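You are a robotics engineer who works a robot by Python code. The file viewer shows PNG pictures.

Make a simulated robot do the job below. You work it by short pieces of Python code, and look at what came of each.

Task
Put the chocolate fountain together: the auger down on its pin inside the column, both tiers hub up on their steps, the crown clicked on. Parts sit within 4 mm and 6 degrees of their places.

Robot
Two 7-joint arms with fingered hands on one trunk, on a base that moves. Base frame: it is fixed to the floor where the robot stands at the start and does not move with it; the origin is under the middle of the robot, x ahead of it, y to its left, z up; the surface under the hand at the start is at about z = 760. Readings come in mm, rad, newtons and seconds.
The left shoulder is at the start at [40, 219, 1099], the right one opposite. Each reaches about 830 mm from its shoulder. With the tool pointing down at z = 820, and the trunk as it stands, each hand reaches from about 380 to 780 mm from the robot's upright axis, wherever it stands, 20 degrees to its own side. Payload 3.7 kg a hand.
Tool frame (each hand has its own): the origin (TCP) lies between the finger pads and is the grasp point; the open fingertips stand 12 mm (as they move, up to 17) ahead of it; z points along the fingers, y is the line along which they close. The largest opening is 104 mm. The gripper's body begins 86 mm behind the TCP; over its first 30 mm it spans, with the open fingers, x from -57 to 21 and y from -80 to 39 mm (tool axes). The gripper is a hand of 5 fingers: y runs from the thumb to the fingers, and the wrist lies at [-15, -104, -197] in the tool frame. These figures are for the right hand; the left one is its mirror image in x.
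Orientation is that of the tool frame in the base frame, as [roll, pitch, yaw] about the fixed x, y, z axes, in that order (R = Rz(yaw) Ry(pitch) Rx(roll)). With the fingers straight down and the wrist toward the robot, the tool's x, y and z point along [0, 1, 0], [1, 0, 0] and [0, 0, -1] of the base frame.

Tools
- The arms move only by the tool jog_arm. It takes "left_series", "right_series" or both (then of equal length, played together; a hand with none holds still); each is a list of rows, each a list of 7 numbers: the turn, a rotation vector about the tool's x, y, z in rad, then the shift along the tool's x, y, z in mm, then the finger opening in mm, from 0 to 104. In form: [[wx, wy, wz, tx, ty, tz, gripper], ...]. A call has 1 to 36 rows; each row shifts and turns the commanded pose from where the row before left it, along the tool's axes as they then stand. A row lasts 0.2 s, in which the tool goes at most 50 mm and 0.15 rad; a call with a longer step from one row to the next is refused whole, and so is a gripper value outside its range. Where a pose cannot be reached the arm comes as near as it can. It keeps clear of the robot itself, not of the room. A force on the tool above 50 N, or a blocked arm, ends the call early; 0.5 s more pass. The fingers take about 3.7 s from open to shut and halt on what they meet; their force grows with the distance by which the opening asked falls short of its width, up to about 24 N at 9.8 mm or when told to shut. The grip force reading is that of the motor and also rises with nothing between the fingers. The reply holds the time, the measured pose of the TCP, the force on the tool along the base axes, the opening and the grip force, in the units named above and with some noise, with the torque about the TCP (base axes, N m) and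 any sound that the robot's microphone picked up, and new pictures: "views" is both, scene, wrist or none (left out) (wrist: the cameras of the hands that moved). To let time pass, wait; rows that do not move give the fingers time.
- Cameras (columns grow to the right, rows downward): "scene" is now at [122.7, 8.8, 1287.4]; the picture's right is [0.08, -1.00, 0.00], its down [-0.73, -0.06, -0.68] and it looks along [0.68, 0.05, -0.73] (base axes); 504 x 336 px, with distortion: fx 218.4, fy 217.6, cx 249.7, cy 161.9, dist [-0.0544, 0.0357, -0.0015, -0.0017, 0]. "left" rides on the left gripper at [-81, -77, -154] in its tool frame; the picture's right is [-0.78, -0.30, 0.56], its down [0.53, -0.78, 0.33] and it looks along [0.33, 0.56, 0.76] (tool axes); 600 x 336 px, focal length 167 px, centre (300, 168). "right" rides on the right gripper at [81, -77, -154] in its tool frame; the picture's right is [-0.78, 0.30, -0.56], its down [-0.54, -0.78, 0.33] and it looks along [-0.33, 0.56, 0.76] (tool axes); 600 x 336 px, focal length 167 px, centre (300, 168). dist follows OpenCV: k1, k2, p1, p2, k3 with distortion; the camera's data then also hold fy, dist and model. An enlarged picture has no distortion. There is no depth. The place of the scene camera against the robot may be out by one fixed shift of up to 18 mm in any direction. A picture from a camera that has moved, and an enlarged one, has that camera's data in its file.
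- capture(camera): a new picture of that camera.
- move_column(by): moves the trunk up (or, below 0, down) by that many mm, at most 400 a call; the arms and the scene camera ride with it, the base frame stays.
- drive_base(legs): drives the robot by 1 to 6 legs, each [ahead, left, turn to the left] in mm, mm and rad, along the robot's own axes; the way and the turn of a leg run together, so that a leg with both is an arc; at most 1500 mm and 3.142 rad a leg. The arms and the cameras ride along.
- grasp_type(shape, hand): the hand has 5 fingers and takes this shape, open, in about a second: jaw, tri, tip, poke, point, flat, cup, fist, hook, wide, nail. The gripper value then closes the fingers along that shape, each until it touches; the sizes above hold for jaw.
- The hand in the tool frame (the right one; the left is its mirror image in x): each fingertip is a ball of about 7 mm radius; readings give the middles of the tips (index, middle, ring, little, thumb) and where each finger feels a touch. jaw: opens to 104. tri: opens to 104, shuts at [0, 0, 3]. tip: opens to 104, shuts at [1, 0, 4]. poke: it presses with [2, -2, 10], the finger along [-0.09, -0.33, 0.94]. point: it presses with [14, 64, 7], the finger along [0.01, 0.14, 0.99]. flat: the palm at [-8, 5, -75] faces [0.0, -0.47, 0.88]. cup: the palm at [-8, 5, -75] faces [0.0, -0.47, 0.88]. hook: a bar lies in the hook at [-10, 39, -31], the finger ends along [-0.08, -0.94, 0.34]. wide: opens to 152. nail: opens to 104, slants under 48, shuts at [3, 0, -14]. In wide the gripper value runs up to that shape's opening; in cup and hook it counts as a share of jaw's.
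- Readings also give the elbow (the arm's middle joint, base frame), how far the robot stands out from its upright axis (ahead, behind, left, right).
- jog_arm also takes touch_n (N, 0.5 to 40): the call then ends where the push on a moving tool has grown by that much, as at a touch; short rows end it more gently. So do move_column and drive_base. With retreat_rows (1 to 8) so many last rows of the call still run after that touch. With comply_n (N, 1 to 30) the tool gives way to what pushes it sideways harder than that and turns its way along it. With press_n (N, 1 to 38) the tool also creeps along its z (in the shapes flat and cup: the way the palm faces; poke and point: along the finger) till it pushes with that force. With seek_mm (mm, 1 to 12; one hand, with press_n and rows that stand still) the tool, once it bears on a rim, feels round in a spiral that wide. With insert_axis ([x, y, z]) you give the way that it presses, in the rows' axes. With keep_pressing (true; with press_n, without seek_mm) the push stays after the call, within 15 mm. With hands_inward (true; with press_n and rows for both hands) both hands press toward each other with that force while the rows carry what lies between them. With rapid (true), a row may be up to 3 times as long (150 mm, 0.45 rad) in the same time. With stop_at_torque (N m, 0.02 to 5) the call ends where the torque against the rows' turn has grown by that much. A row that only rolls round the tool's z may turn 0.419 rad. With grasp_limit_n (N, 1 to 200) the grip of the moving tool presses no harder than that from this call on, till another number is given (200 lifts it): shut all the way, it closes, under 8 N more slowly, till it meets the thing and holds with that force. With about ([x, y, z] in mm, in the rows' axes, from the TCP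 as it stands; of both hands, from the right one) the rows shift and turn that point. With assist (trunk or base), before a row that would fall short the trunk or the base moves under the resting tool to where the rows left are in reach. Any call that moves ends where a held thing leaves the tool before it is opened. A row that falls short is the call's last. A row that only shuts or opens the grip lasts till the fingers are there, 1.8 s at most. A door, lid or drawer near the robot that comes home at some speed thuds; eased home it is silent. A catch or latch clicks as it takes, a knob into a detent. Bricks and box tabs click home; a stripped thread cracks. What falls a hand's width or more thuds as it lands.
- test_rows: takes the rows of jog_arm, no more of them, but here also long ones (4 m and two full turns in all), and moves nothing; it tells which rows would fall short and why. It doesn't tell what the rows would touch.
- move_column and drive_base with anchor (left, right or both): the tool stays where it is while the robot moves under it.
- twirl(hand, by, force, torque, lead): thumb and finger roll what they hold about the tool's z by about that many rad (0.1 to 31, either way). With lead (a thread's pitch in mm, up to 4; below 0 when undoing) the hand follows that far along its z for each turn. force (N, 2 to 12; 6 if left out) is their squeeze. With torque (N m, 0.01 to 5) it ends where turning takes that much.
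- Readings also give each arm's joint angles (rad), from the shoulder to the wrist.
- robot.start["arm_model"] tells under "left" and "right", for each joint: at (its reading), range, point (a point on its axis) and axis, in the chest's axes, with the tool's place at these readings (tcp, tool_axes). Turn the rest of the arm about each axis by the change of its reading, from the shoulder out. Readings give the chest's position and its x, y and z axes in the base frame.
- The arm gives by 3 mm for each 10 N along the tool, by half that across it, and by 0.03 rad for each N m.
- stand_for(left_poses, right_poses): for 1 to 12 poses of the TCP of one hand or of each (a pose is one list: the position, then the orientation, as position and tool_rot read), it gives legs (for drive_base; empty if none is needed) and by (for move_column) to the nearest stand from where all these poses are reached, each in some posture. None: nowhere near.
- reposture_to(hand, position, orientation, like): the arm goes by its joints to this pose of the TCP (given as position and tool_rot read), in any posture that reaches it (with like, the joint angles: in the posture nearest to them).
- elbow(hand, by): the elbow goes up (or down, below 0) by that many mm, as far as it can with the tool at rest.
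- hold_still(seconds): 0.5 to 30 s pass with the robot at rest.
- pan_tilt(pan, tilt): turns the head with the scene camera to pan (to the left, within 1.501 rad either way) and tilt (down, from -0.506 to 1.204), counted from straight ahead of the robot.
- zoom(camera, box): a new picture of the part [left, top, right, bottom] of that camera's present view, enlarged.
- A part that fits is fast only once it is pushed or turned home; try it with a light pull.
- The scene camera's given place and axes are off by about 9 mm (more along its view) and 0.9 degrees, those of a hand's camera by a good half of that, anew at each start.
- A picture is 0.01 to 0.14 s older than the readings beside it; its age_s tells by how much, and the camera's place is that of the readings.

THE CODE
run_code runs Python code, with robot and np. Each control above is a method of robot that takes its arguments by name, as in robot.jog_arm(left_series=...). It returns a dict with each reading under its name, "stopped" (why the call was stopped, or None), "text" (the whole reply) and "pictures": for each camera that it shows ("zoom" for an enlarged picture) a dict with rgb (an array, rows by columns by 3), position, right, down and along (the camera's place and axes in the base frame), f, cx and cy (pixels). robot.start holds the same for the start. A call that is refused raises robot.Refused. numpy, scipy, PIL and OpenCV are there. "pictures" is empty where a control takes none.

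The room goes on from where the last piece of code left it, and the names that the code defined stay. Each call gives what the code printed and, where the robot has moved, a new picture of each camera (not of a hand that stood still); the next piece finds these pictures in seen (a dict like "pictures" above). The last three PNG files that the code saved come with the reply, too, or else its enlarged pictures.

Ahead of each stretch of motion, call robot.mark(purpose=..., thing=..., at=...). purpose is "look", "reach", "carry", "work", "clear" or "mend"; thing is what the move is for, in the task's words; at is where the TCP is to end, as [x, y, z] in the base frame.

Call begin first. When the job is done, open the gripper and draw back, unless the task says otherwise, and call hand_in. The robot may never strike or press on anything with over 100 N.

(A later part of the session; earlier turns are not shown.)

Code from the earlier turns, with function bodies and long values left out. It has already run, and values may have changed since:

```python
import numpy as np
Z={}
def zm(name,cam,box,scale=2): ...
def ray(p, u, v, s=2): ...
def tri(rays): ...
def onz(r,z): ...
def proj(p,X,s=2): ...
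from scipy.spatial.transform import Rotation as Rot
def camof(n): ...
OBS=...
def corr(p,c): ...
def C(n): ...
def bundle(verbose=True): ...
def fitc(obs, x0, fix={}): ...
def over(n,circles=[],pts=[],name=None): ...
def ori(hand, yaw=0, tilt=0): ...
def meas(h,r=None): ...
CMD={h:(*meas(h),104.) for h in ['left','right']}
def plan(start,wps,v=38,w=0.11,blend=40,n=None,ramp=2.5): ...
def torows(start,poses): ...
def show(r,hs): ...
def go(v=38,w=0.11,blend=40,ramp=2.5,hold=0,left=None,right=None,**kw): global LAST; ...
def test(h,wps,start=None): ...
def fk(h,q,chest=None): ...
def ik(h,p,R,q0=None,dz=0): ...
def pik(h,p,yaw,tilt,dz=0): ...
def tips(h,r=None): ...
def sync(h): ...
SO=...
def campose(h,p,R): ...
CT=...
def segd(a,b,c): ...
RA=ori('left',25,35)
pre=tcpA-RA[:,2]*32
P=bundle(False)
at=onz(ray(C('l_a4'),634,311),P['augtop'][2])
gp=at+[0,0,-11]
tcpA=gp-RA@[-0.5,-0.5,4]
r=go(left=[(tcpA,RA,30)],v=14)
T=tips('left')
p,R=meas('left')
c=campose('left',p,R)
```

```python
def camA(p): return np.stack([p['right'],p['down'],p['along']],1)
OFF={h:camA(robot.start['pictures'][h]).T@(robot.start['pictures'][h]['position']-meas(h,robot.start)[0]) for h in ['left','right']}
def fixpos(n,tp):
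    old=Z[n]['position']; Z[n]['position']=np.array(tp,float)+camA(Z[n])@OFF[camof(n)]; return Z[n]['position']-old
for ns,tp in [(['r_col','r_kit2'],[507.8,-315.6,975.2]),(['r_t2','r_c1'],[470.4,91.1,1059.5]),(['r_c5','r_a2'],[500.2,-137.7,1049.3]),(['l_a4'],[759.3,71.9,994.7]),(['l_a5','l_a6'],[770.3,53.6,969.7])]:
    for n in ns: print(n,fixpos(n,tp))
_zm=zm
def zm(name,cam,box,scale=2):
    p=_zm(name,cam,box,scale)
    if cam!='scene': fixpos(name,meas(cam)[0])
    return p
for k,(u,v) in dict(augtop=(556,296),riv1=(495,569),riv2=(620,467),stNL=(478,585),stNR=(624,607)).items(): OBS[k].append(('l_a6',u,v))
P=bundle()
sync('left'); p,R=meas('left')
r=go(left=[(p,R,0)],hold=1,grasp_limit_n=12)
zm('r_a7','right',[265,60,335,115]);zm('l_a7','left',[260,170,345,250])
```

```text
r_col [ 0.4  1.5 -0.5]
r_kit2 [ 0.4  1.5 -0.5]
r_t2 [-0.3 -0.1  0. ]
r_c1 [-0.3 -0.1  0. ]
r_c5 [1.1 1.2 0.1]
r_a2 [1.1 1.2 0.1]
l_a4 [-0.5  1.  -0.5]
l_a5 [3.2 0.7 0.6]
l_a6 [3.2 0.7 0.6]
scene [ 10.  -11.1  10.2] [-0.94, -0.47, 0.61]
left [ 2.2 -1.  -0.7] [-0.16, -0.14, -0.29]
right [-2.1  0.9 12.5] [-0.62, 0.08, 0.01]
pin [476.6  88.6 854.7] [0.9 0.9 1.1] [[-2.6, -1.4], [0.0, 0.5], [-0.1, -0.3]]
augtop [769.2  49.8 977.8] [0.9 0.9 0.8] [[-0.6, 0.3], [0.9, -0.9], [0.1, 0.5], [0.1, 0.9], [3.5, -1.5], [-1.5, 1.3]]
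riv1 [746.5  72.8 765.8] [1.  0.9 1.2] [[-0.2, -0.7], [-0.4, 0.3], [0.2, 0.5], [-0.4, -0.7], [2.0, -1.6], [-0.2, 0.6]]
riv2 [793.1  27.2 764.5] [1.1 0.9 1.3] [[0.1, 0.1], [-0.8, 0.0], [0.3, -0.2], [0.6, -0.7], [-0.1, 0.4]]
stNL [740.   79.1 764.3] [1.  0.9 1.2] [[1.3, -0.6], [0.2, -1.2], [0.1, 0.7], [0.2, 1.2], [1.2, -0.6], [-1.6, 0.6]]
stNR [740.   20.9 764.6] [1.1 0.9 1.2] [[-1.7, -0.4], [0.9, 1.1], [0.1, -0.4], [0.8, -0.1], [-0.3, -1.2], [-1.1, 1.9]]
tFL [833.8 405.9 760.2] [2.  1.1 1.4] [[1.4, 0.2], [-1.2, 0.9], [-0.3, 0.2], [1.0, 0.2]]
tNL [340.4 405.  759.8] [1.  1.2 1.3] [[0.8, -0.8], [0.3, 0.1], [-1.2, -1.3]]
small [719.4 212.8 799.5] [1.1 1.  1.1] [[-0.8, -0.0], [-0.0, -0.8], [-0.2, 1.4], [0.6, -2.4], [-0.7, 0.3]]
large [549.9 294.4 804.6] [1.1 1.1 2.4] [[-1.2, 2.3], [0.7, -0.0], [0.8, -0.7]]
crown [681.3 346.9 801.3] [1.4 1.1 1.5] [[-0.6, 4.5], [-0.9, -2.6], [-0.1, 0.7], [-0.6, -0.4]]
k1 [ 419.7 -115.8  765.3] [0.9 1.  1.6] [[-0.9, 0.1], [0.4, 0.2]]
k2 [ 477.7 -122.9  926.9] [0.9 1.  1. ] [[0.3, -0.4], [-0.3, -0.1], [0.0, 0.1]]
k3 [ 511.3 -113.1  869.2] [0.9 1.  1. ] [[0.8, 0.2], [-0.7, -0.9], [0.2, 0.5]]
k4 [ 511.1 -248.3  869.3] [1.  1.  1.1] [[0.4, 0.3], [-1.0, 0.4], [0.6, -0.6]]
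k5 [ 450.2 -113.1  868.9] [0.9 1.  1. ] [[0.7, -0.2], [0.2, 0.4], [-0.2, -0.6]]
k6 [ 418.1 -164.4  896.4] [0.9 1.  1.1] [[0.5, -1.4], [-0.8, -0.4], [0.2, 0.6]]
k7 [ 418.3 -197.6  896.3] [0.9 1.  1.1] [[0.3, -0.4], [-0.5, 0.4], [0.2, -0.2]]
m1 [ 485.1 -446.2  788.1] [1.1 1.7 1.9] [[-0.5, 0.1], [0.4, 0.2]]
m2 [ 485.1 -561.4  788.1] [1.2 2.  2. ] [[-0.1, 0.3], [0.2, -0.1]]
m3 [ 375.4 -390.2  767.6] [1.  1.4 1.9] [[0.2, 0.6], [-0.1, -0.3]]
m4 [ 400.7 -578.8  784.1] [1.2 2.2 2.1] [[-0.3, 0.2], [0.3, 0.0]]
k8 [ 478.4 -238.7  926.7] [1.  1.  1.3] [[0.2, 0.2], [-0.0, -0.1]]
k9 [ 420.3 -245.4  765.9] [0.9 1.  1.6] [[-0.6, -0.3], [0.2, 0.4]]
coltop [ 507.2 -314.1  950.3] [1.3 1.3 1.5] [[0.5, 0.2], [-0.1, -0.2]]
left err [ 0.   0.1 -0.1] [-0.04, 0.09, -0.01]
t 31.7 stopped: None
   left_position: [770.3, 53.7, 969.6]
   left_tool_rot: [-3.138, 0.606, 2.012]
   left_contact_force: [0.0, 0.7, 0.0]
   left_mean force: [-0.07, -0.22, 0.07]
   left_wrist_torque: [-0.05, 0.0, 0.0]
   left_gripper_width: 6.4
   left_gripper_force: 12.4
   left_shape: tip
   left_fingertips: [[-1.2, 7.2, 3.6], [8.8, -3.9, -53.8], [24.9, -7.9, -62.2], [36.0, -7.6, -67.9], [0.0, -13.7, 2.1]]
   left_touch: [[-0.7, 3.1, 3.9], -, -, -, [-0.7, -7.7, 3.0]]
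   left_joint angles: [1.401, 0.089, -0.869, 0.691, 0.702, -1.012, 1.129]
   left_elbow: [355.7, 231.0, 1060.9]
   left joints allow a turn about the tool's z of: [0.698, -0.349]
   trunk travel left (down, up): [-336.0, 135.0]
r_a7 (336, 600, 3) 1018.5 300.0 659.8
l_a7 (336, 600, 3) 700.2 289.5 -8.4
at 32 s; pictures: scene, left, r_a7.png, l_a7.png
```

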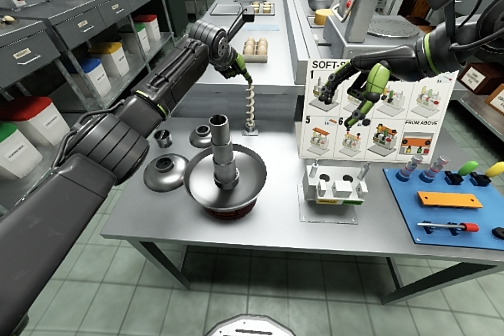

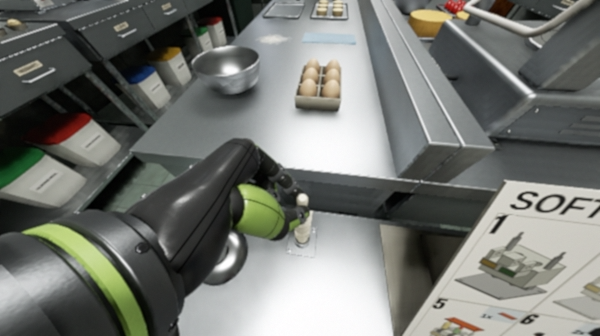

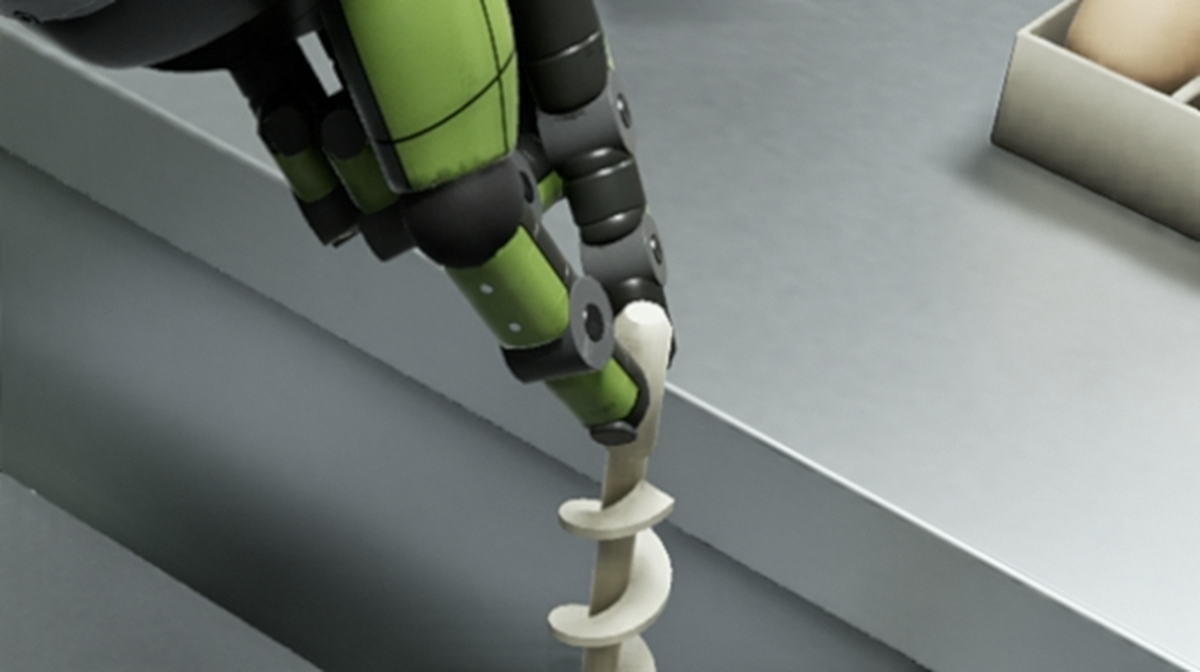

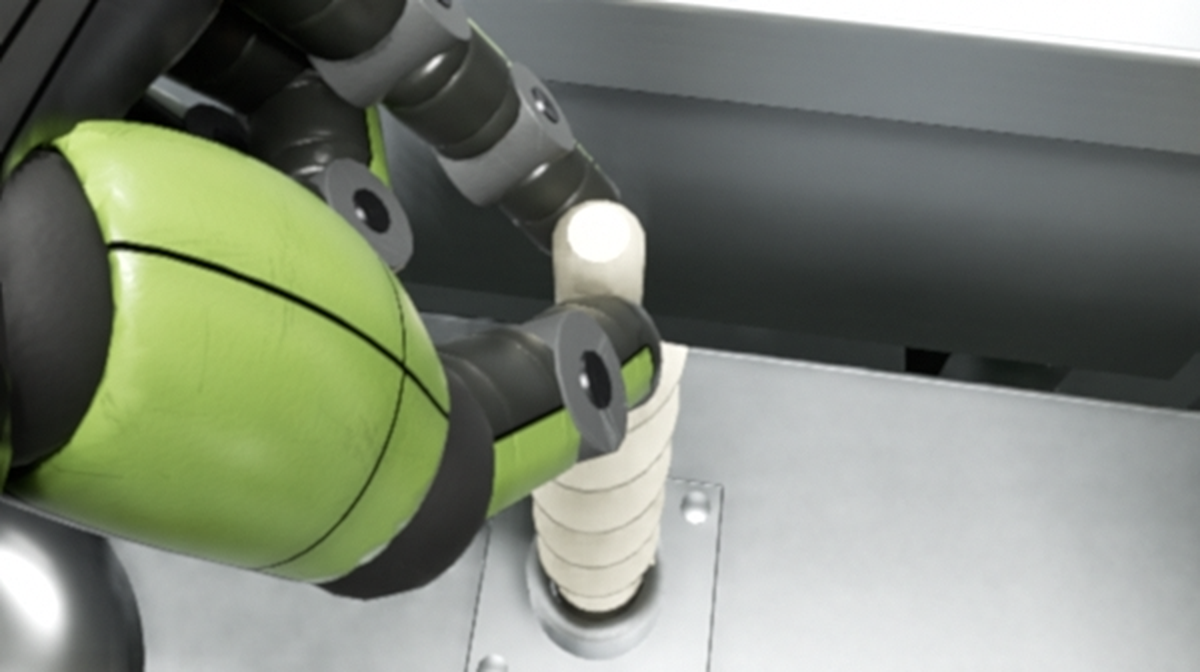

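```python
robot.mark(purpose='carry',thing='auger',at=[477,92,1045])
sync('left'); p,R=meas('left'); pA0=p.copy()
r=go(left=[(p+[0,0,60],R,0)],v=16)
zm('a8','scene',[200,45,300,140]);zm('r_a8','right',[240,60,360,160]);zm('l_a8','left',[260,170,345,250])
```

```text
left err [-1.  -1.   0.6] [-0.06, -0.13, 0.01]
t 33.4 stopped: None
   left_position: [769.3, 52.7, 1030.2]
   left_tool_rot: [-3.14, 0.608, 2.011]
   left_contact_force: [-0.1, -0.2, -0.8]
   left_wrist_torque: [-0.01, -0.01, -0.01]
   left_gripper_width: 6.9
   left_gripper_force: 12.0
   left_shape: tip
   left_fingertips: [[-1.2, 7.2, 3.6], [9.8, -1.8, -58.1], [25.5, -4.5, -66.3], [37.3, -6.8, -70.9], [0.0, -13.7, 2.1]]
   left_touch: [[-1.1, 2.2, 4.0], -, -, -, [-1.1, -7.9, 3.3]]
   left_joint angles: [1.518, 0.054, -0.831, 0.618, 0.728, -1.086, 1.082]
   left_elbow: [355.4, 220.9, 1094.8]
   left joints allow a turn about the tool's z of: [0.873, -0.175]
   trunk travel left (down, up): [-336.0, 135.0]
a8 (332, 504, 3) 747.8 250.3 406.8
r_a8 (336, 600, 3) 560.1 300.0 362.9
l_a8 (336, 600, 3) 700.2 289.5 -8.4
at 33 s; pictures: scene, left, a8.png, r_a8.png, l_a8.png
```

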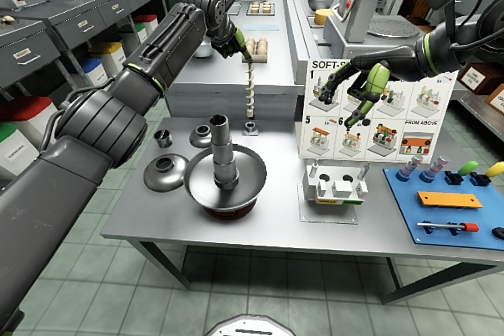

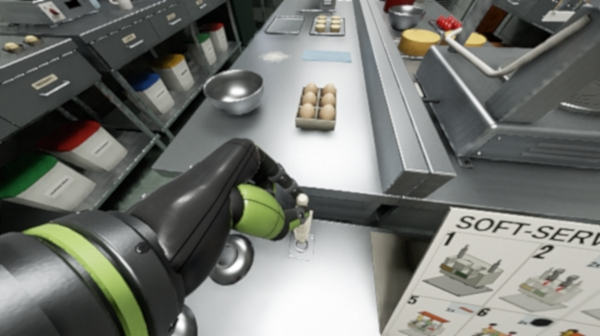

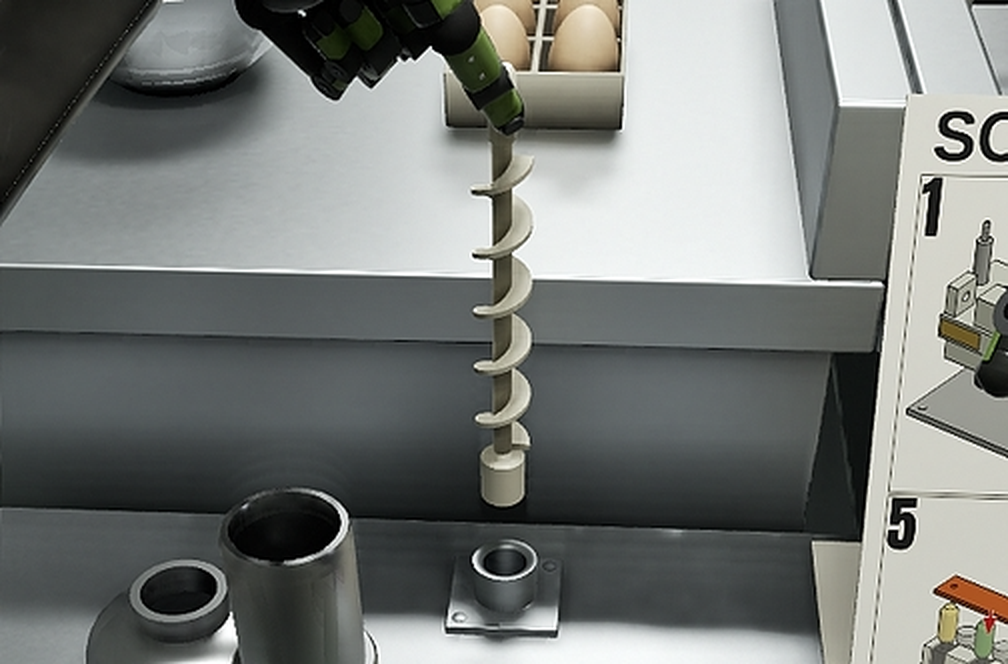

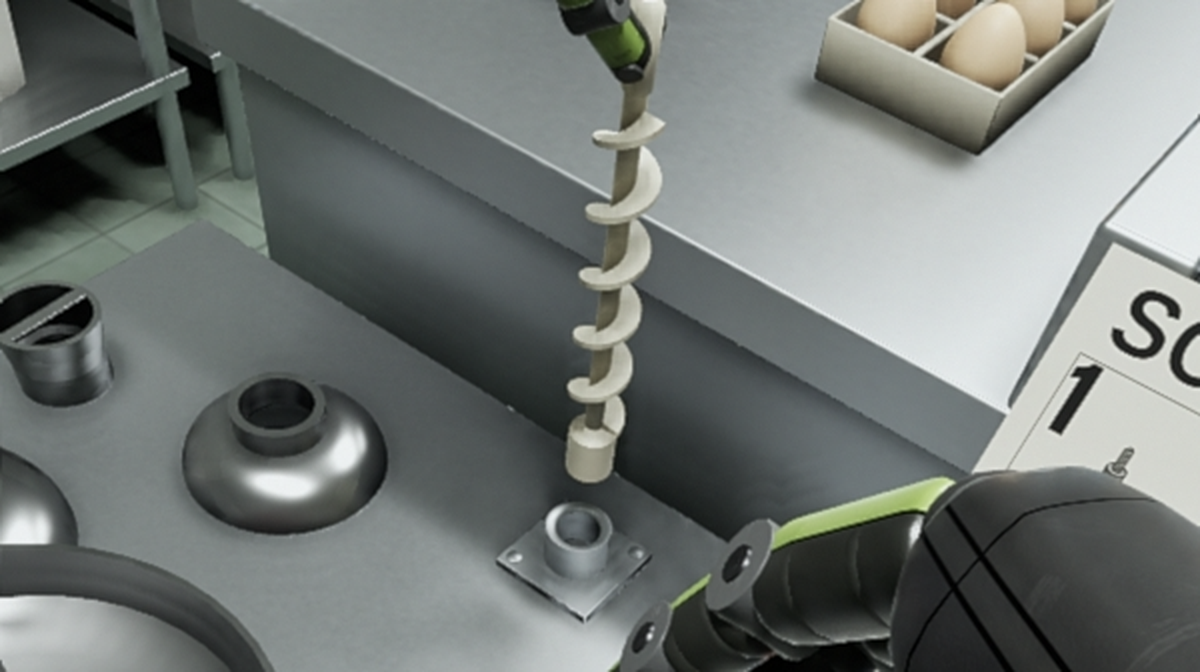

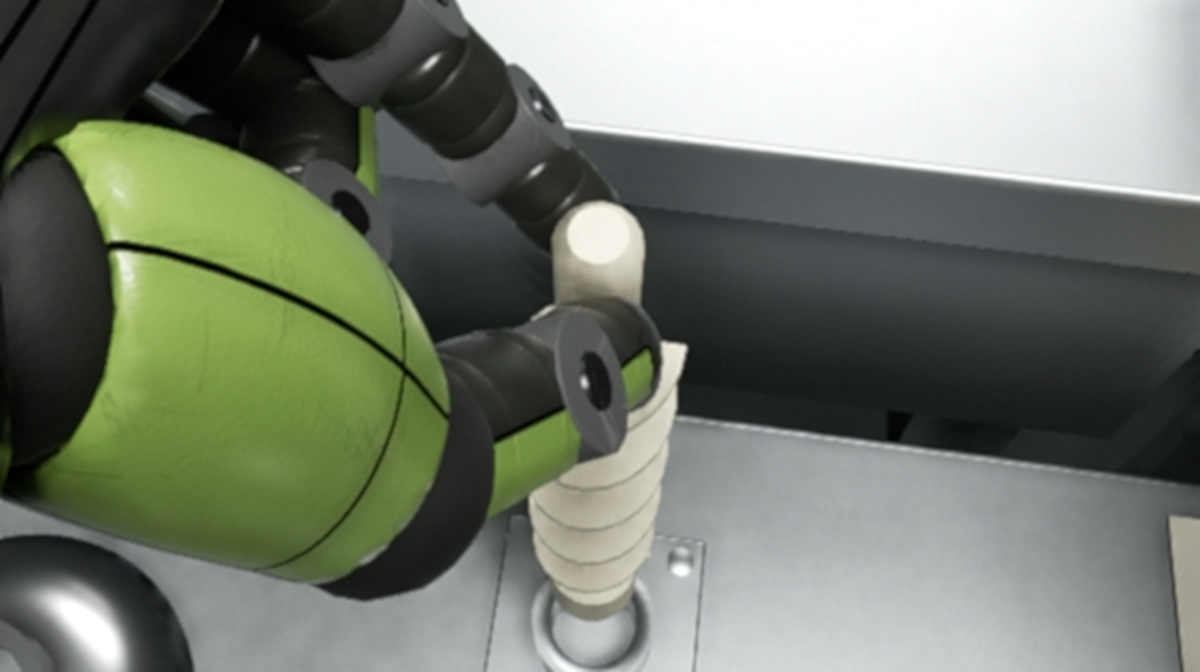

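```python
ctop=fitc(CT,[476,88,1030,18]);sock=fitc(SO,[474,91,865,35]);print(ctop,sock)
sync('left'); p,R=meas('left')
wps=[([680,66,1200],R,0),([560,82,1268],R,0),([477,94,1268],R,0),([477,94,1247],R,0)]
t=robot.test_rows(left_series=torows(CMD['left'],plan(CMD['left'],[(np.array(a,float),b,c) for a,b,c in wps],30)));print(t['text'])
if 'every row is in reach' in t['text']:
    r=go(left=wps,v=30,ramp=3)
    zm('a9','scene',[175,70,265,140]);zm('r_a9','right',[90,55,230,150]);zm('l_a9','left',[260,190,345,280])
```

```text
(array([ 476.6,   89. , 1028.2,   18.2]), 0.91) (array([476.6,  88.3, 862.6,  31.9]), 0.37)
every row is in reach
left fingertips at the last pose, as now bent (base frame): [[484.0, 95.0, 1242.0], [457.0, 130.0, 1287.0], [447.0, 145.0, 1285.0], [440.0, 156.0, 1282.0], [465.0, 88.0, 1243.0]]
left err [-1.1  1.2 -2.6] [-0.02, -0.23, 0.19]
t 37.4 stopped: None
   left_position: [475.9, 95.2, 1244.4]
   left_tool_rot: [3.139, 0.61, 2.012]
   left_contact_force: [-0.3, -0.1, 0.1]
   left_wrist_torque: [-0.01, 0.0, 0.01]
   left_gripper_width: 6.8
   left_gripper_force: 12.1
   left_shape: tip
   left_fingertips: [[-1.2, 7.2, 3.6], [9.8, -1.8, -58.1], [25.5, -4.5, -66.3], [37.3, -6.8, -70.9], [-0.3, -13.9, 3.2]]
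   left_touch: [[-1.0, 3.4, 4.2], -, -, -, [-1.9, -9.3, 2.6]]
   left_joint angles: [1.976, 0.618, -1.021, 1.773, 1.342, -1.77, 1.749]
   left_elbow: [281.8, 391.8, 1214.7]
   left joints allow a turn about the tool's z of: [2.967, -1.745]
   trunk travel left (down, up): [-336.0, 135.0]
a9 (332, 504, 3) 1017.6 391.5 434.0
r_a9 (336, 600, 3) 589.6 795.2 399.7
l_a9 (336, 600, 3) 622.4 290.7 -82.1
at 37 s; pictures: scene, left, a9.png, r_a9.png, l_a9.png
```

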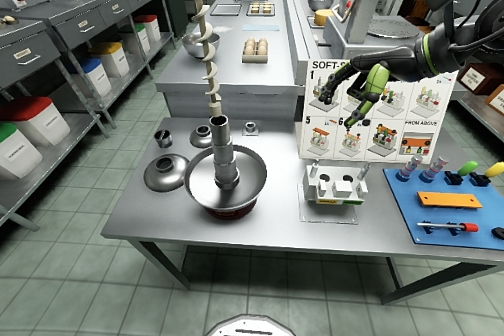

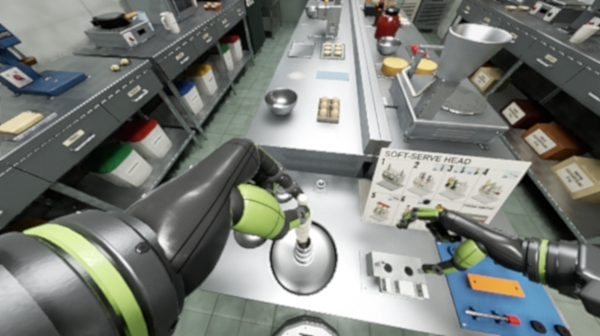

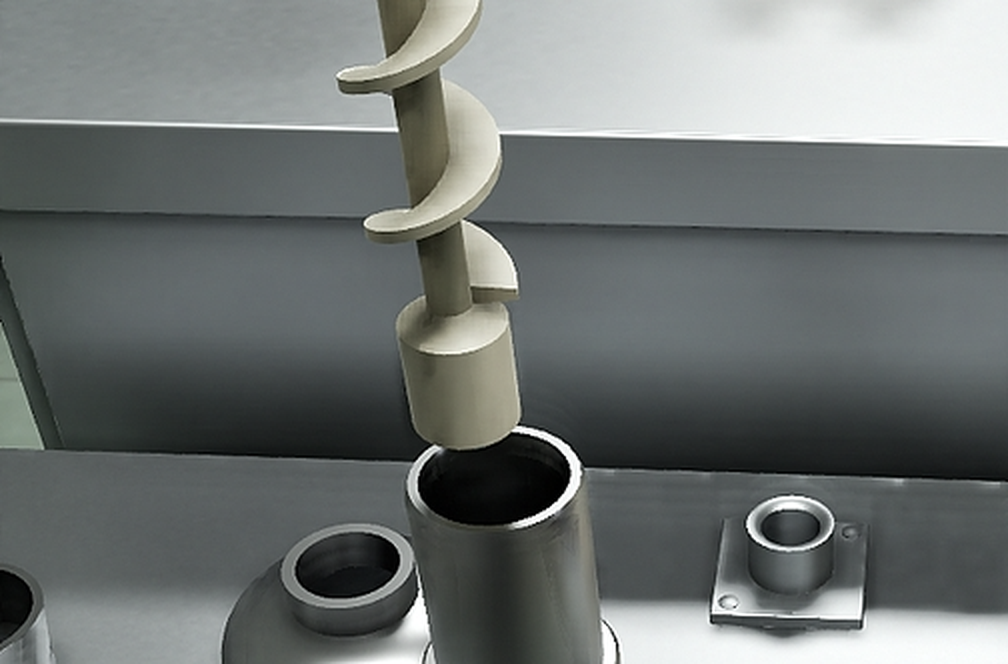

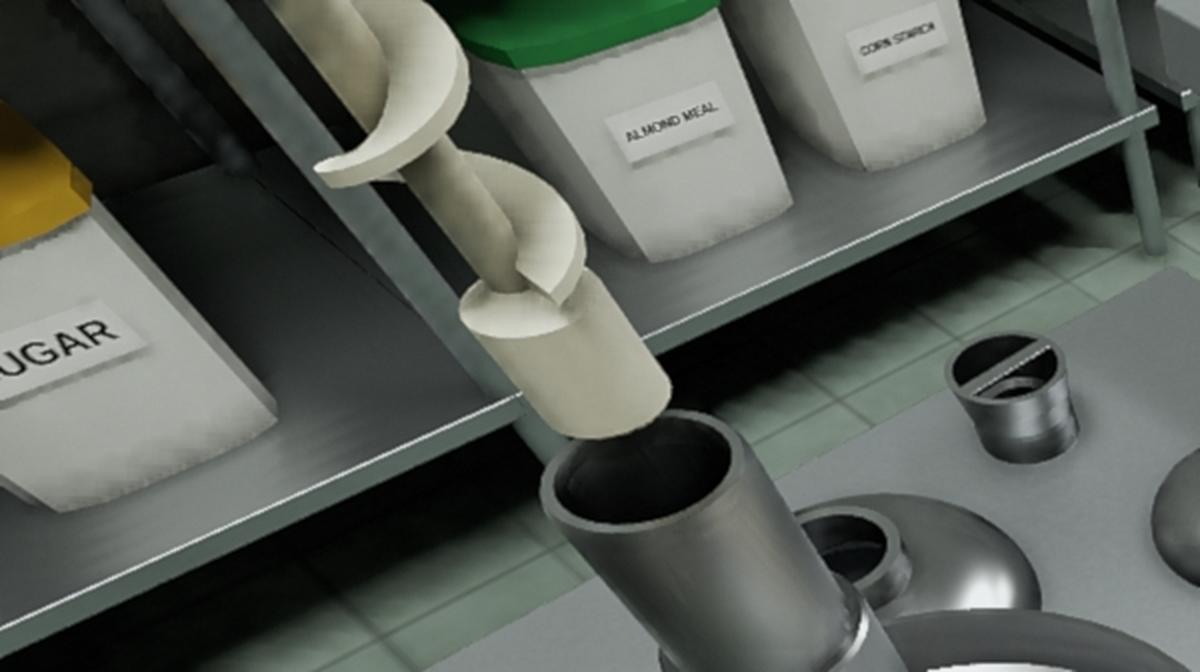

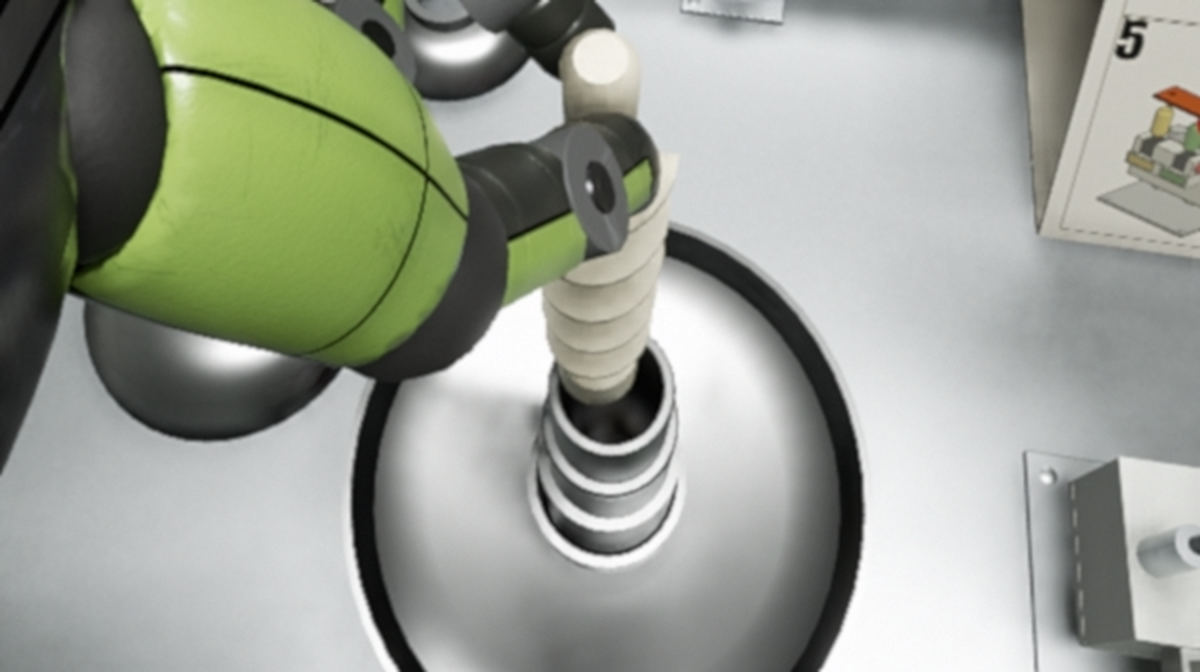

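```python
def align(ref,obs):
    # shift each picture's camera so that the reference circle fits it
    for n,pts in obs.items():
        f=fitc({n:pts},ref,{2:ref[2],3:ref[3]}); d=np.r_[ref[:2]-f[0][:2],0]; Z[n]['position']=Z[n]['position']+d; print(n,'shift',d,f[1])
O={'a9':[(405,485),(505,425),(584,468),(485,530),(430,516),(555,510)],'r_a9':[(540,490),(680,408),(746,450),(610,533),(700,508)],'l_a9':[(548,395),(675,390),(612,455)]}
ctop=fitc(O,[476,88,1030,18],{3:18});print(ctop)
align(ctop[0],O)
hb=fitc({'a9':[(410,421),(425,440),(462,450),(500,441),(522,414)],'r_a9':[(553,428),(590,440),(635,430),(662,412),(672,388)],'l_a9':[(598,405),(568,390),(628,390)]},[476,90,1040,11],{3:11});print('bottom',hb,hb[0]-ctop[0])
ht=fitc({'a9':[(395,325),(410,346),(450,354),(490,343),(510,316)],'r_a9':[(459,312),(475,331),(515,338),(560,329),(478,282)]},[476,90,1065,11],{3:11});print('hubtop',ht,ht[0]-ctop[0])
p,R=meas('left'); print(p+R@[-1,-3,3.4])
```

```text
(array([ 475.3,   87.3, 1030.4,   18. ]), 0.64)
a9 shift [0.6 0.4 0. ] 0.39
r_a9 shift [-0.6 -0.7  0. ] 0.3
l_a9 shift [0.  0.3 0. ] 0.4
bottom (array([ 478.1,   92. , 1042.7,   11. ]), 0.27) [ 2.9  4.6 12.3 -7. ]
hubtop (array([ 477.5,   91.8, 1065.4,   11. ]), 0.1) [ 2.2  4.4 35.  -7. ]
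[ 474.4   91.4 1242.2]
at 37 s; pictures: none, as the robot has not moved
```

```python
sync('left'); p,R=meas('left')
R2=Rot.from_euler('y',0.7,degrees=True).as_matrix()@R
r=go(left=[(p+[-0.3,-4.6,-10],R2,0)],v=8,ramp=1.5)
zm('a10','scene',[190,90,250,135]);zm('r_a10','right',[110,80,210,140]);zm('l_a10','left',[275,215,330,275])
```

```text
left err [ 0.5 -1.5  0.1] [-0.03, 0.03, 0.05]
t 38.2 stopped: None
   left_position: [476.1, 89.1, 1234.5]
   left_tool_rot: [-3.13, 0.605, 2.021]
   left_contact_force: [-0.5, 1.8, -0.7]
   left_wrist_torque: [0.01, 0.0, 0.04]
   left_gripper_width: 6.8
   left_gripper_force: 11.9
   left_shape: tip
   left_fingertips: [[-1.2, 7.2, 3.6], [9.8, -1.8, -58.1], [25.5, -4.5, -66.3], [37.3, -6.8, -70.9], [-1.2, -14.4, 2.3]]
   left_touch: [[-2.2, 3.1, 4.2], -, -, -, [-1.7, -8.6, 2.3]]
   left_joint angles: [1.96, 0.611, -1.026, 1.787, 1.339, -1.768, 1.768]
   left_elbow: [286.6, 386.3, 1208.7]
   left joints allow a turn about the tool's z of: [3.142, -1.92]
   trunk travel left (down, up): [-336.0, 135.0]
a10 (332, 504, 3) 1589.3 469.0 528.1
r_a10 (336, 600, 3) 933.6 1084.0 492.8
l_a10 (336, 600, 3) 933.6 286.0 -263.2
at 38 s; pictures: scene, left, a10.png, r_a10.png, l_a10.png
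```

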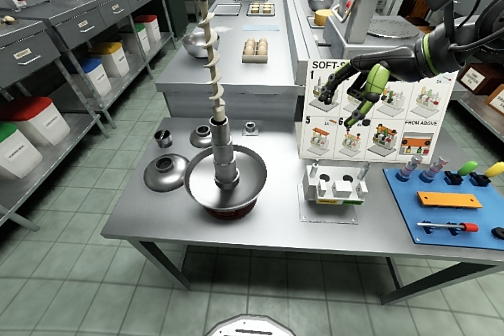

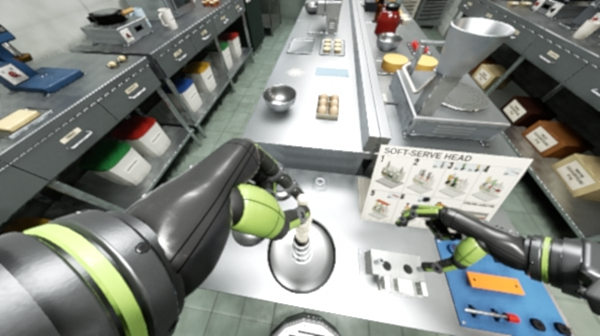

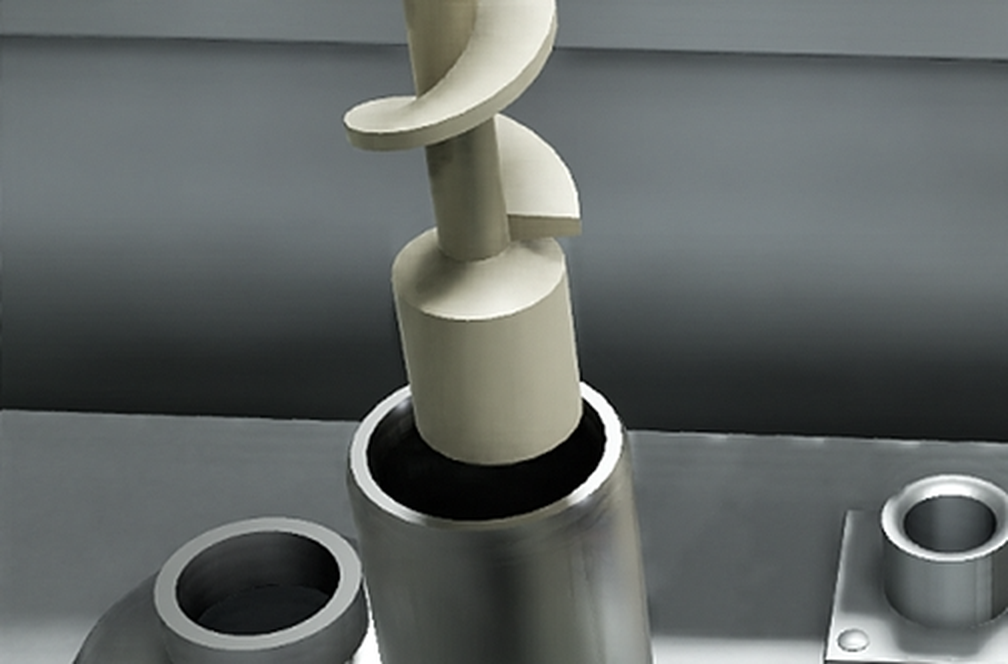

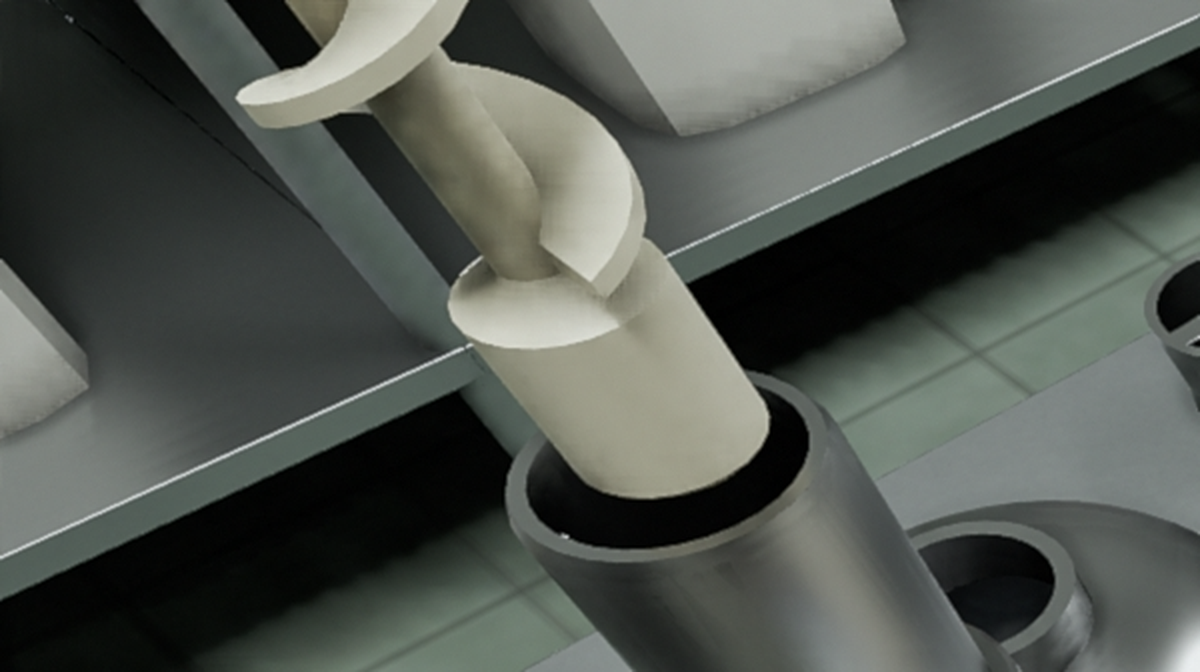

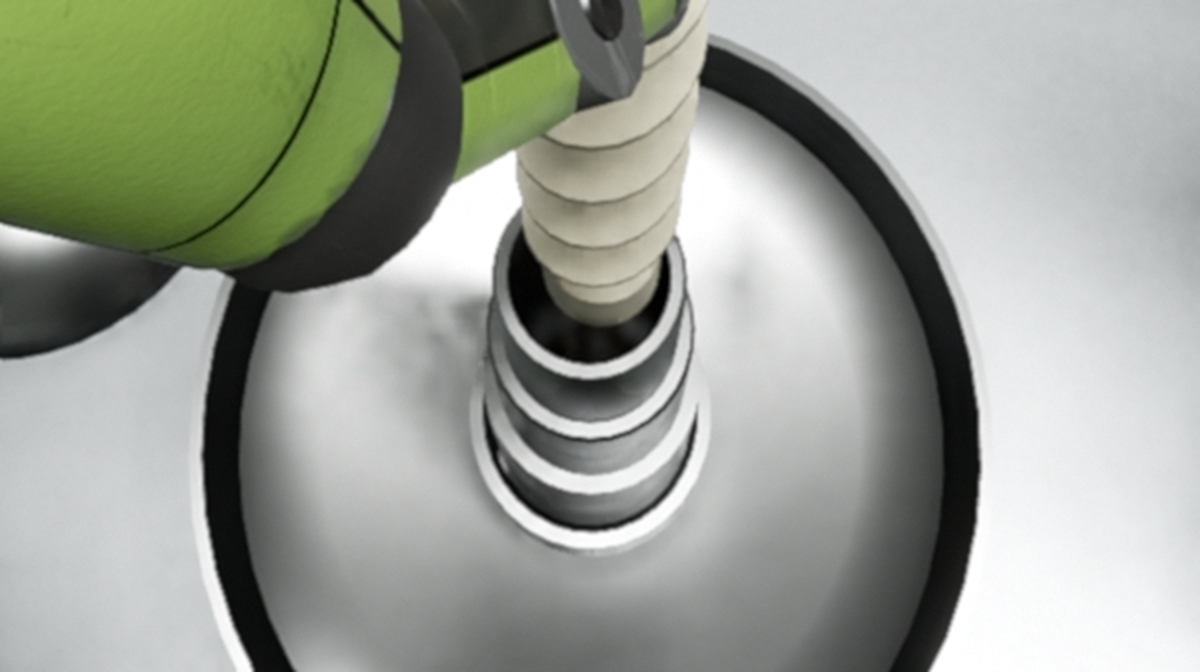

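```python
O={'a10':[(348,468),(475,531),(625,440),(585,383),(390,514),(575,505),(390,396)],'r_a10':[(505,497),(625,563),(825,432),(760,371),(760,520),(545,545)],'l_a10':[(493,280),(686,275),(590,378)]}
align(ctop[0],O)
hb=fitc({'a10':[(416,425),(440,452),(495,465),(550,452),(583,410)],'r_a10':[(592,486),(645,499),(710,485),(755,455),(770,420)],'l_a10':[(602,326),(550,293),(652,297)]},[476,90,1040,11],{3:11});print('bottom',hb,hb[0]-ctop[0])
d=(ctop[0]-hb[0])[:2]
sync('left'); p,R=meas('left')
r=go(left=[(p+[d[0],d[1],-24],R,0)],v=8,ramp=1.5)
zm('a11','scene',[190,90,250,135]);zm('r_a11','right',[110,80,210,140]);zm('l_a11','left',[275,215,330,275])
```

```text
a10 shift [1.4 0.5 0. ] 0.17
r_a10 shift [-0.5 -0.7  0. ] 0.27
l_a10 shift [-0.2  1.3  0. ] 0.29
bottom (array([ 476.8,   85.2, 1034.4,   11. ]), 0.16) [ 1.6 -2.2  4.  -7. ]
left err [0.1 0.4 0.6] [0.06, -0.13, -0.02]
t 39.7 stopped: None
   left_position: [474.6, 91.7, 1211.1]
   left_tool_rot: [-3.133, 0.605, 2.019]
   left_contact_force: [-1.0, -0.1, -0.5]
   left_wrist_torque: [0.02, 0.0, 0.03]
   left_gripper_width: 6.8
   left_gripper_force: 11.9
   left_shape: tip
   left_fingertips: [[-1.2, 7.2, 3.6], [9.8, -1.8, -58.1], [25.5, -4.5, -66.3], [37.3, -6.8, -70.9], [-1.2, -14.4, 2.3]]
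   left_touch: [[-2.0, 2.2, 3.8], -, -, -, [-3.2, -8.7, 2.3]]
   left_joint angles: [1.909, 0.648, -1.028, 1.868, 1.319, -1.747, 1.801]
   left_elbow: [285.4, 398.0, 1197.1]
   left joints allow a turn about the tool's z of: [3.316, -2.094]
   trunk travel left (down, up): [-336.0, 135.0]
a11 (332, 504, 3) 1589.3 469.0 528.1
r_a11 (336, 600, 3) 933.6 1084.0 492.8
l_a11 (336, 600, 3) 933.6 286.0 -263.2
at 40 s; pictures: scene, left, a11.png, r_a11.png, l_a11.png
```

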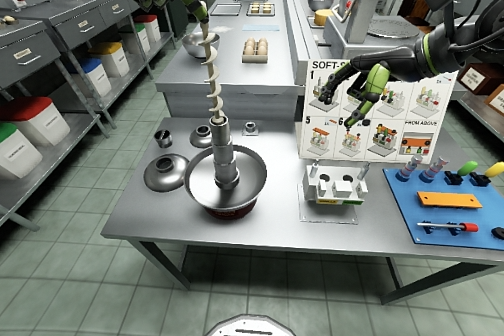

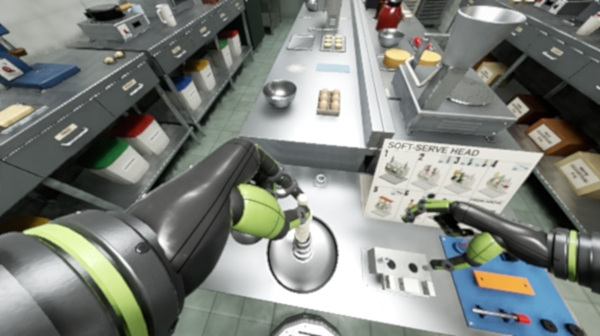

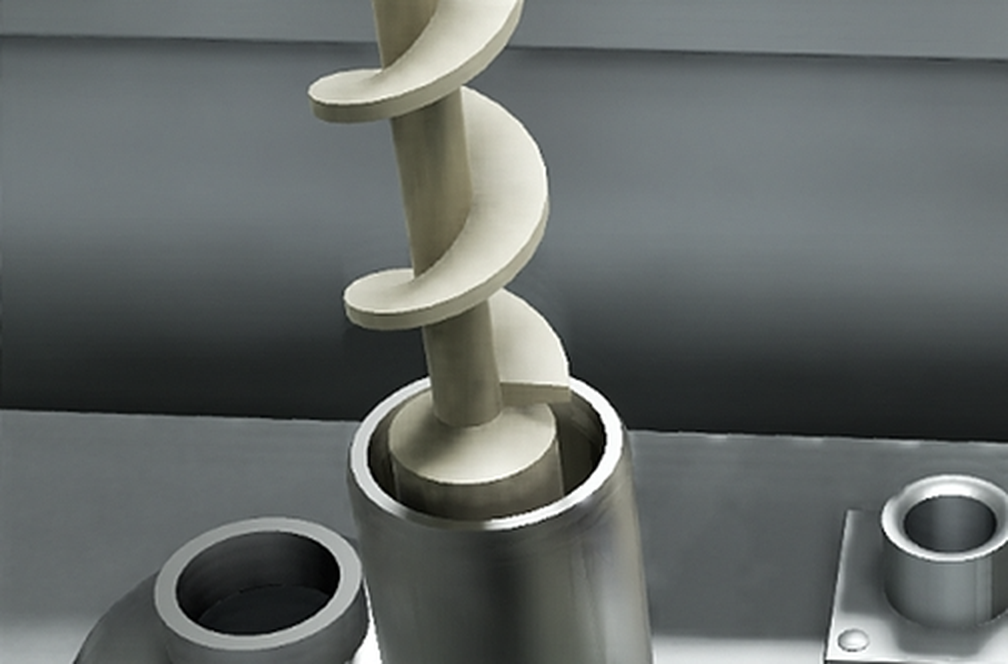

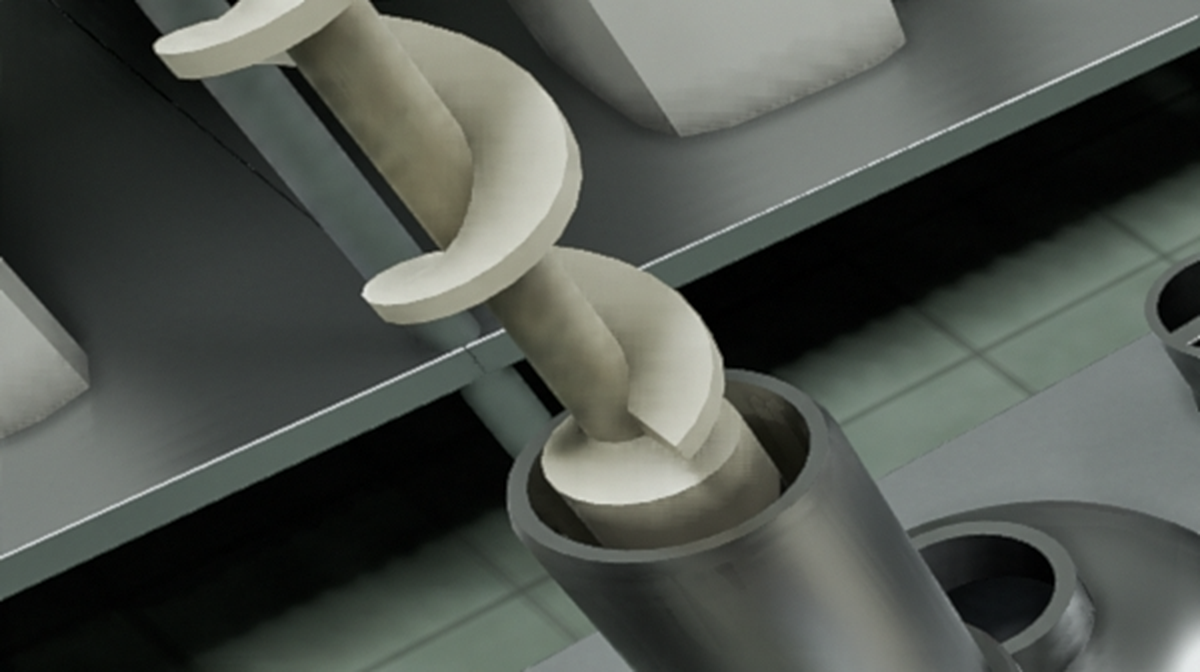

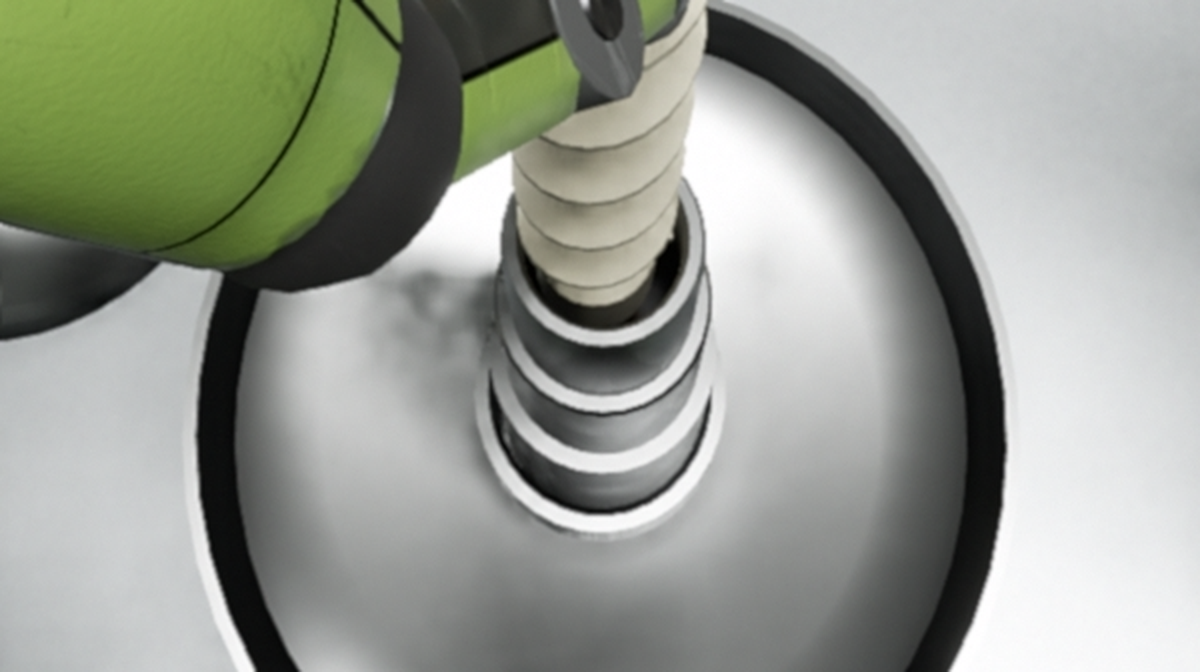

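```python
align(ctop[0],{'a11':O['a10'],'r_a11':O['r_a10']})
ht=fitc({'a11':[(389,438),(410,470),(470,484),(530,466),(556,428)],'r_a11':[(541,463),(560,494),(615,505),(690,488),(738,440)]},[476,90,1035,11],{3:11});print('hubtop',ht,ht[0]-ctop[0])
d=(ctop[0]-ht[0])[:2]*0.8
sync('left'); p,R=meas('left')
r=go(left=[(p+[d[0],d[1],-10],R,0),(p+[d[0],d[1],-150],R,0)],v=8,ramp=1,blend=3,touch_n=3.5)
zm('a12','scene',[175,70,265,140]);zm('r_a12','right',[90,55,230,150])
```

```text
a11 shift [1.2 0.4 0. ] 0.18
r_a11 shift [-0.3 -0.8  0. ] 0.27
hubtop (array([ 474.2,   88.5, 1033.1,   11. ]), 0.27) [-1.   1.1  2.7 -7. ]
left err [0.8 0.6 0.4] [0.0, 0.0, 0.0]
t 46.9 stopped: None
   left_position: [476.2, 91.4, 1061.5]
   left_tool_rot: [-3.133, 0.605, 2.019]
   left_contact_force: [0.5, -1.1, -0.6]
   left_wrist_torque: [0.0, -0.01, 0.01]
   left_gripper_width: 7.6
   left_gripper_force: 12.2
   left_shape: tip
   left_fingertips: [[-2.0, 7.2, 3.7], [9.2, -2.3, -58.3], [25.5, -4.5, -66.3], [37.3, -6.8, -70.9], [-0.3, -13.1, 2.1]]
   left_touch: [[-1.9, 4.1, 4.0], -, -, -, [-2.3, -7.6, 3.0]]
   left_joint angles: [1.602, 0.785, -1.155, 2.189, 1.061, -1.567, 1.969]
   left_elbow: [277.2, 431.7, 1113.0]
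   left joints allow a turn about the tool's z of: [4.538, -2.094]
   trunk travel left (down, up): [-336.0, 135.0]
a12 (332, 504, 3) 1017.6 391.5 434.0
r_a12 (336, 600, 3) 589.6 795.2 399.7
at 47 s; pictures: scene, left, a12.png, r_a12.png
```

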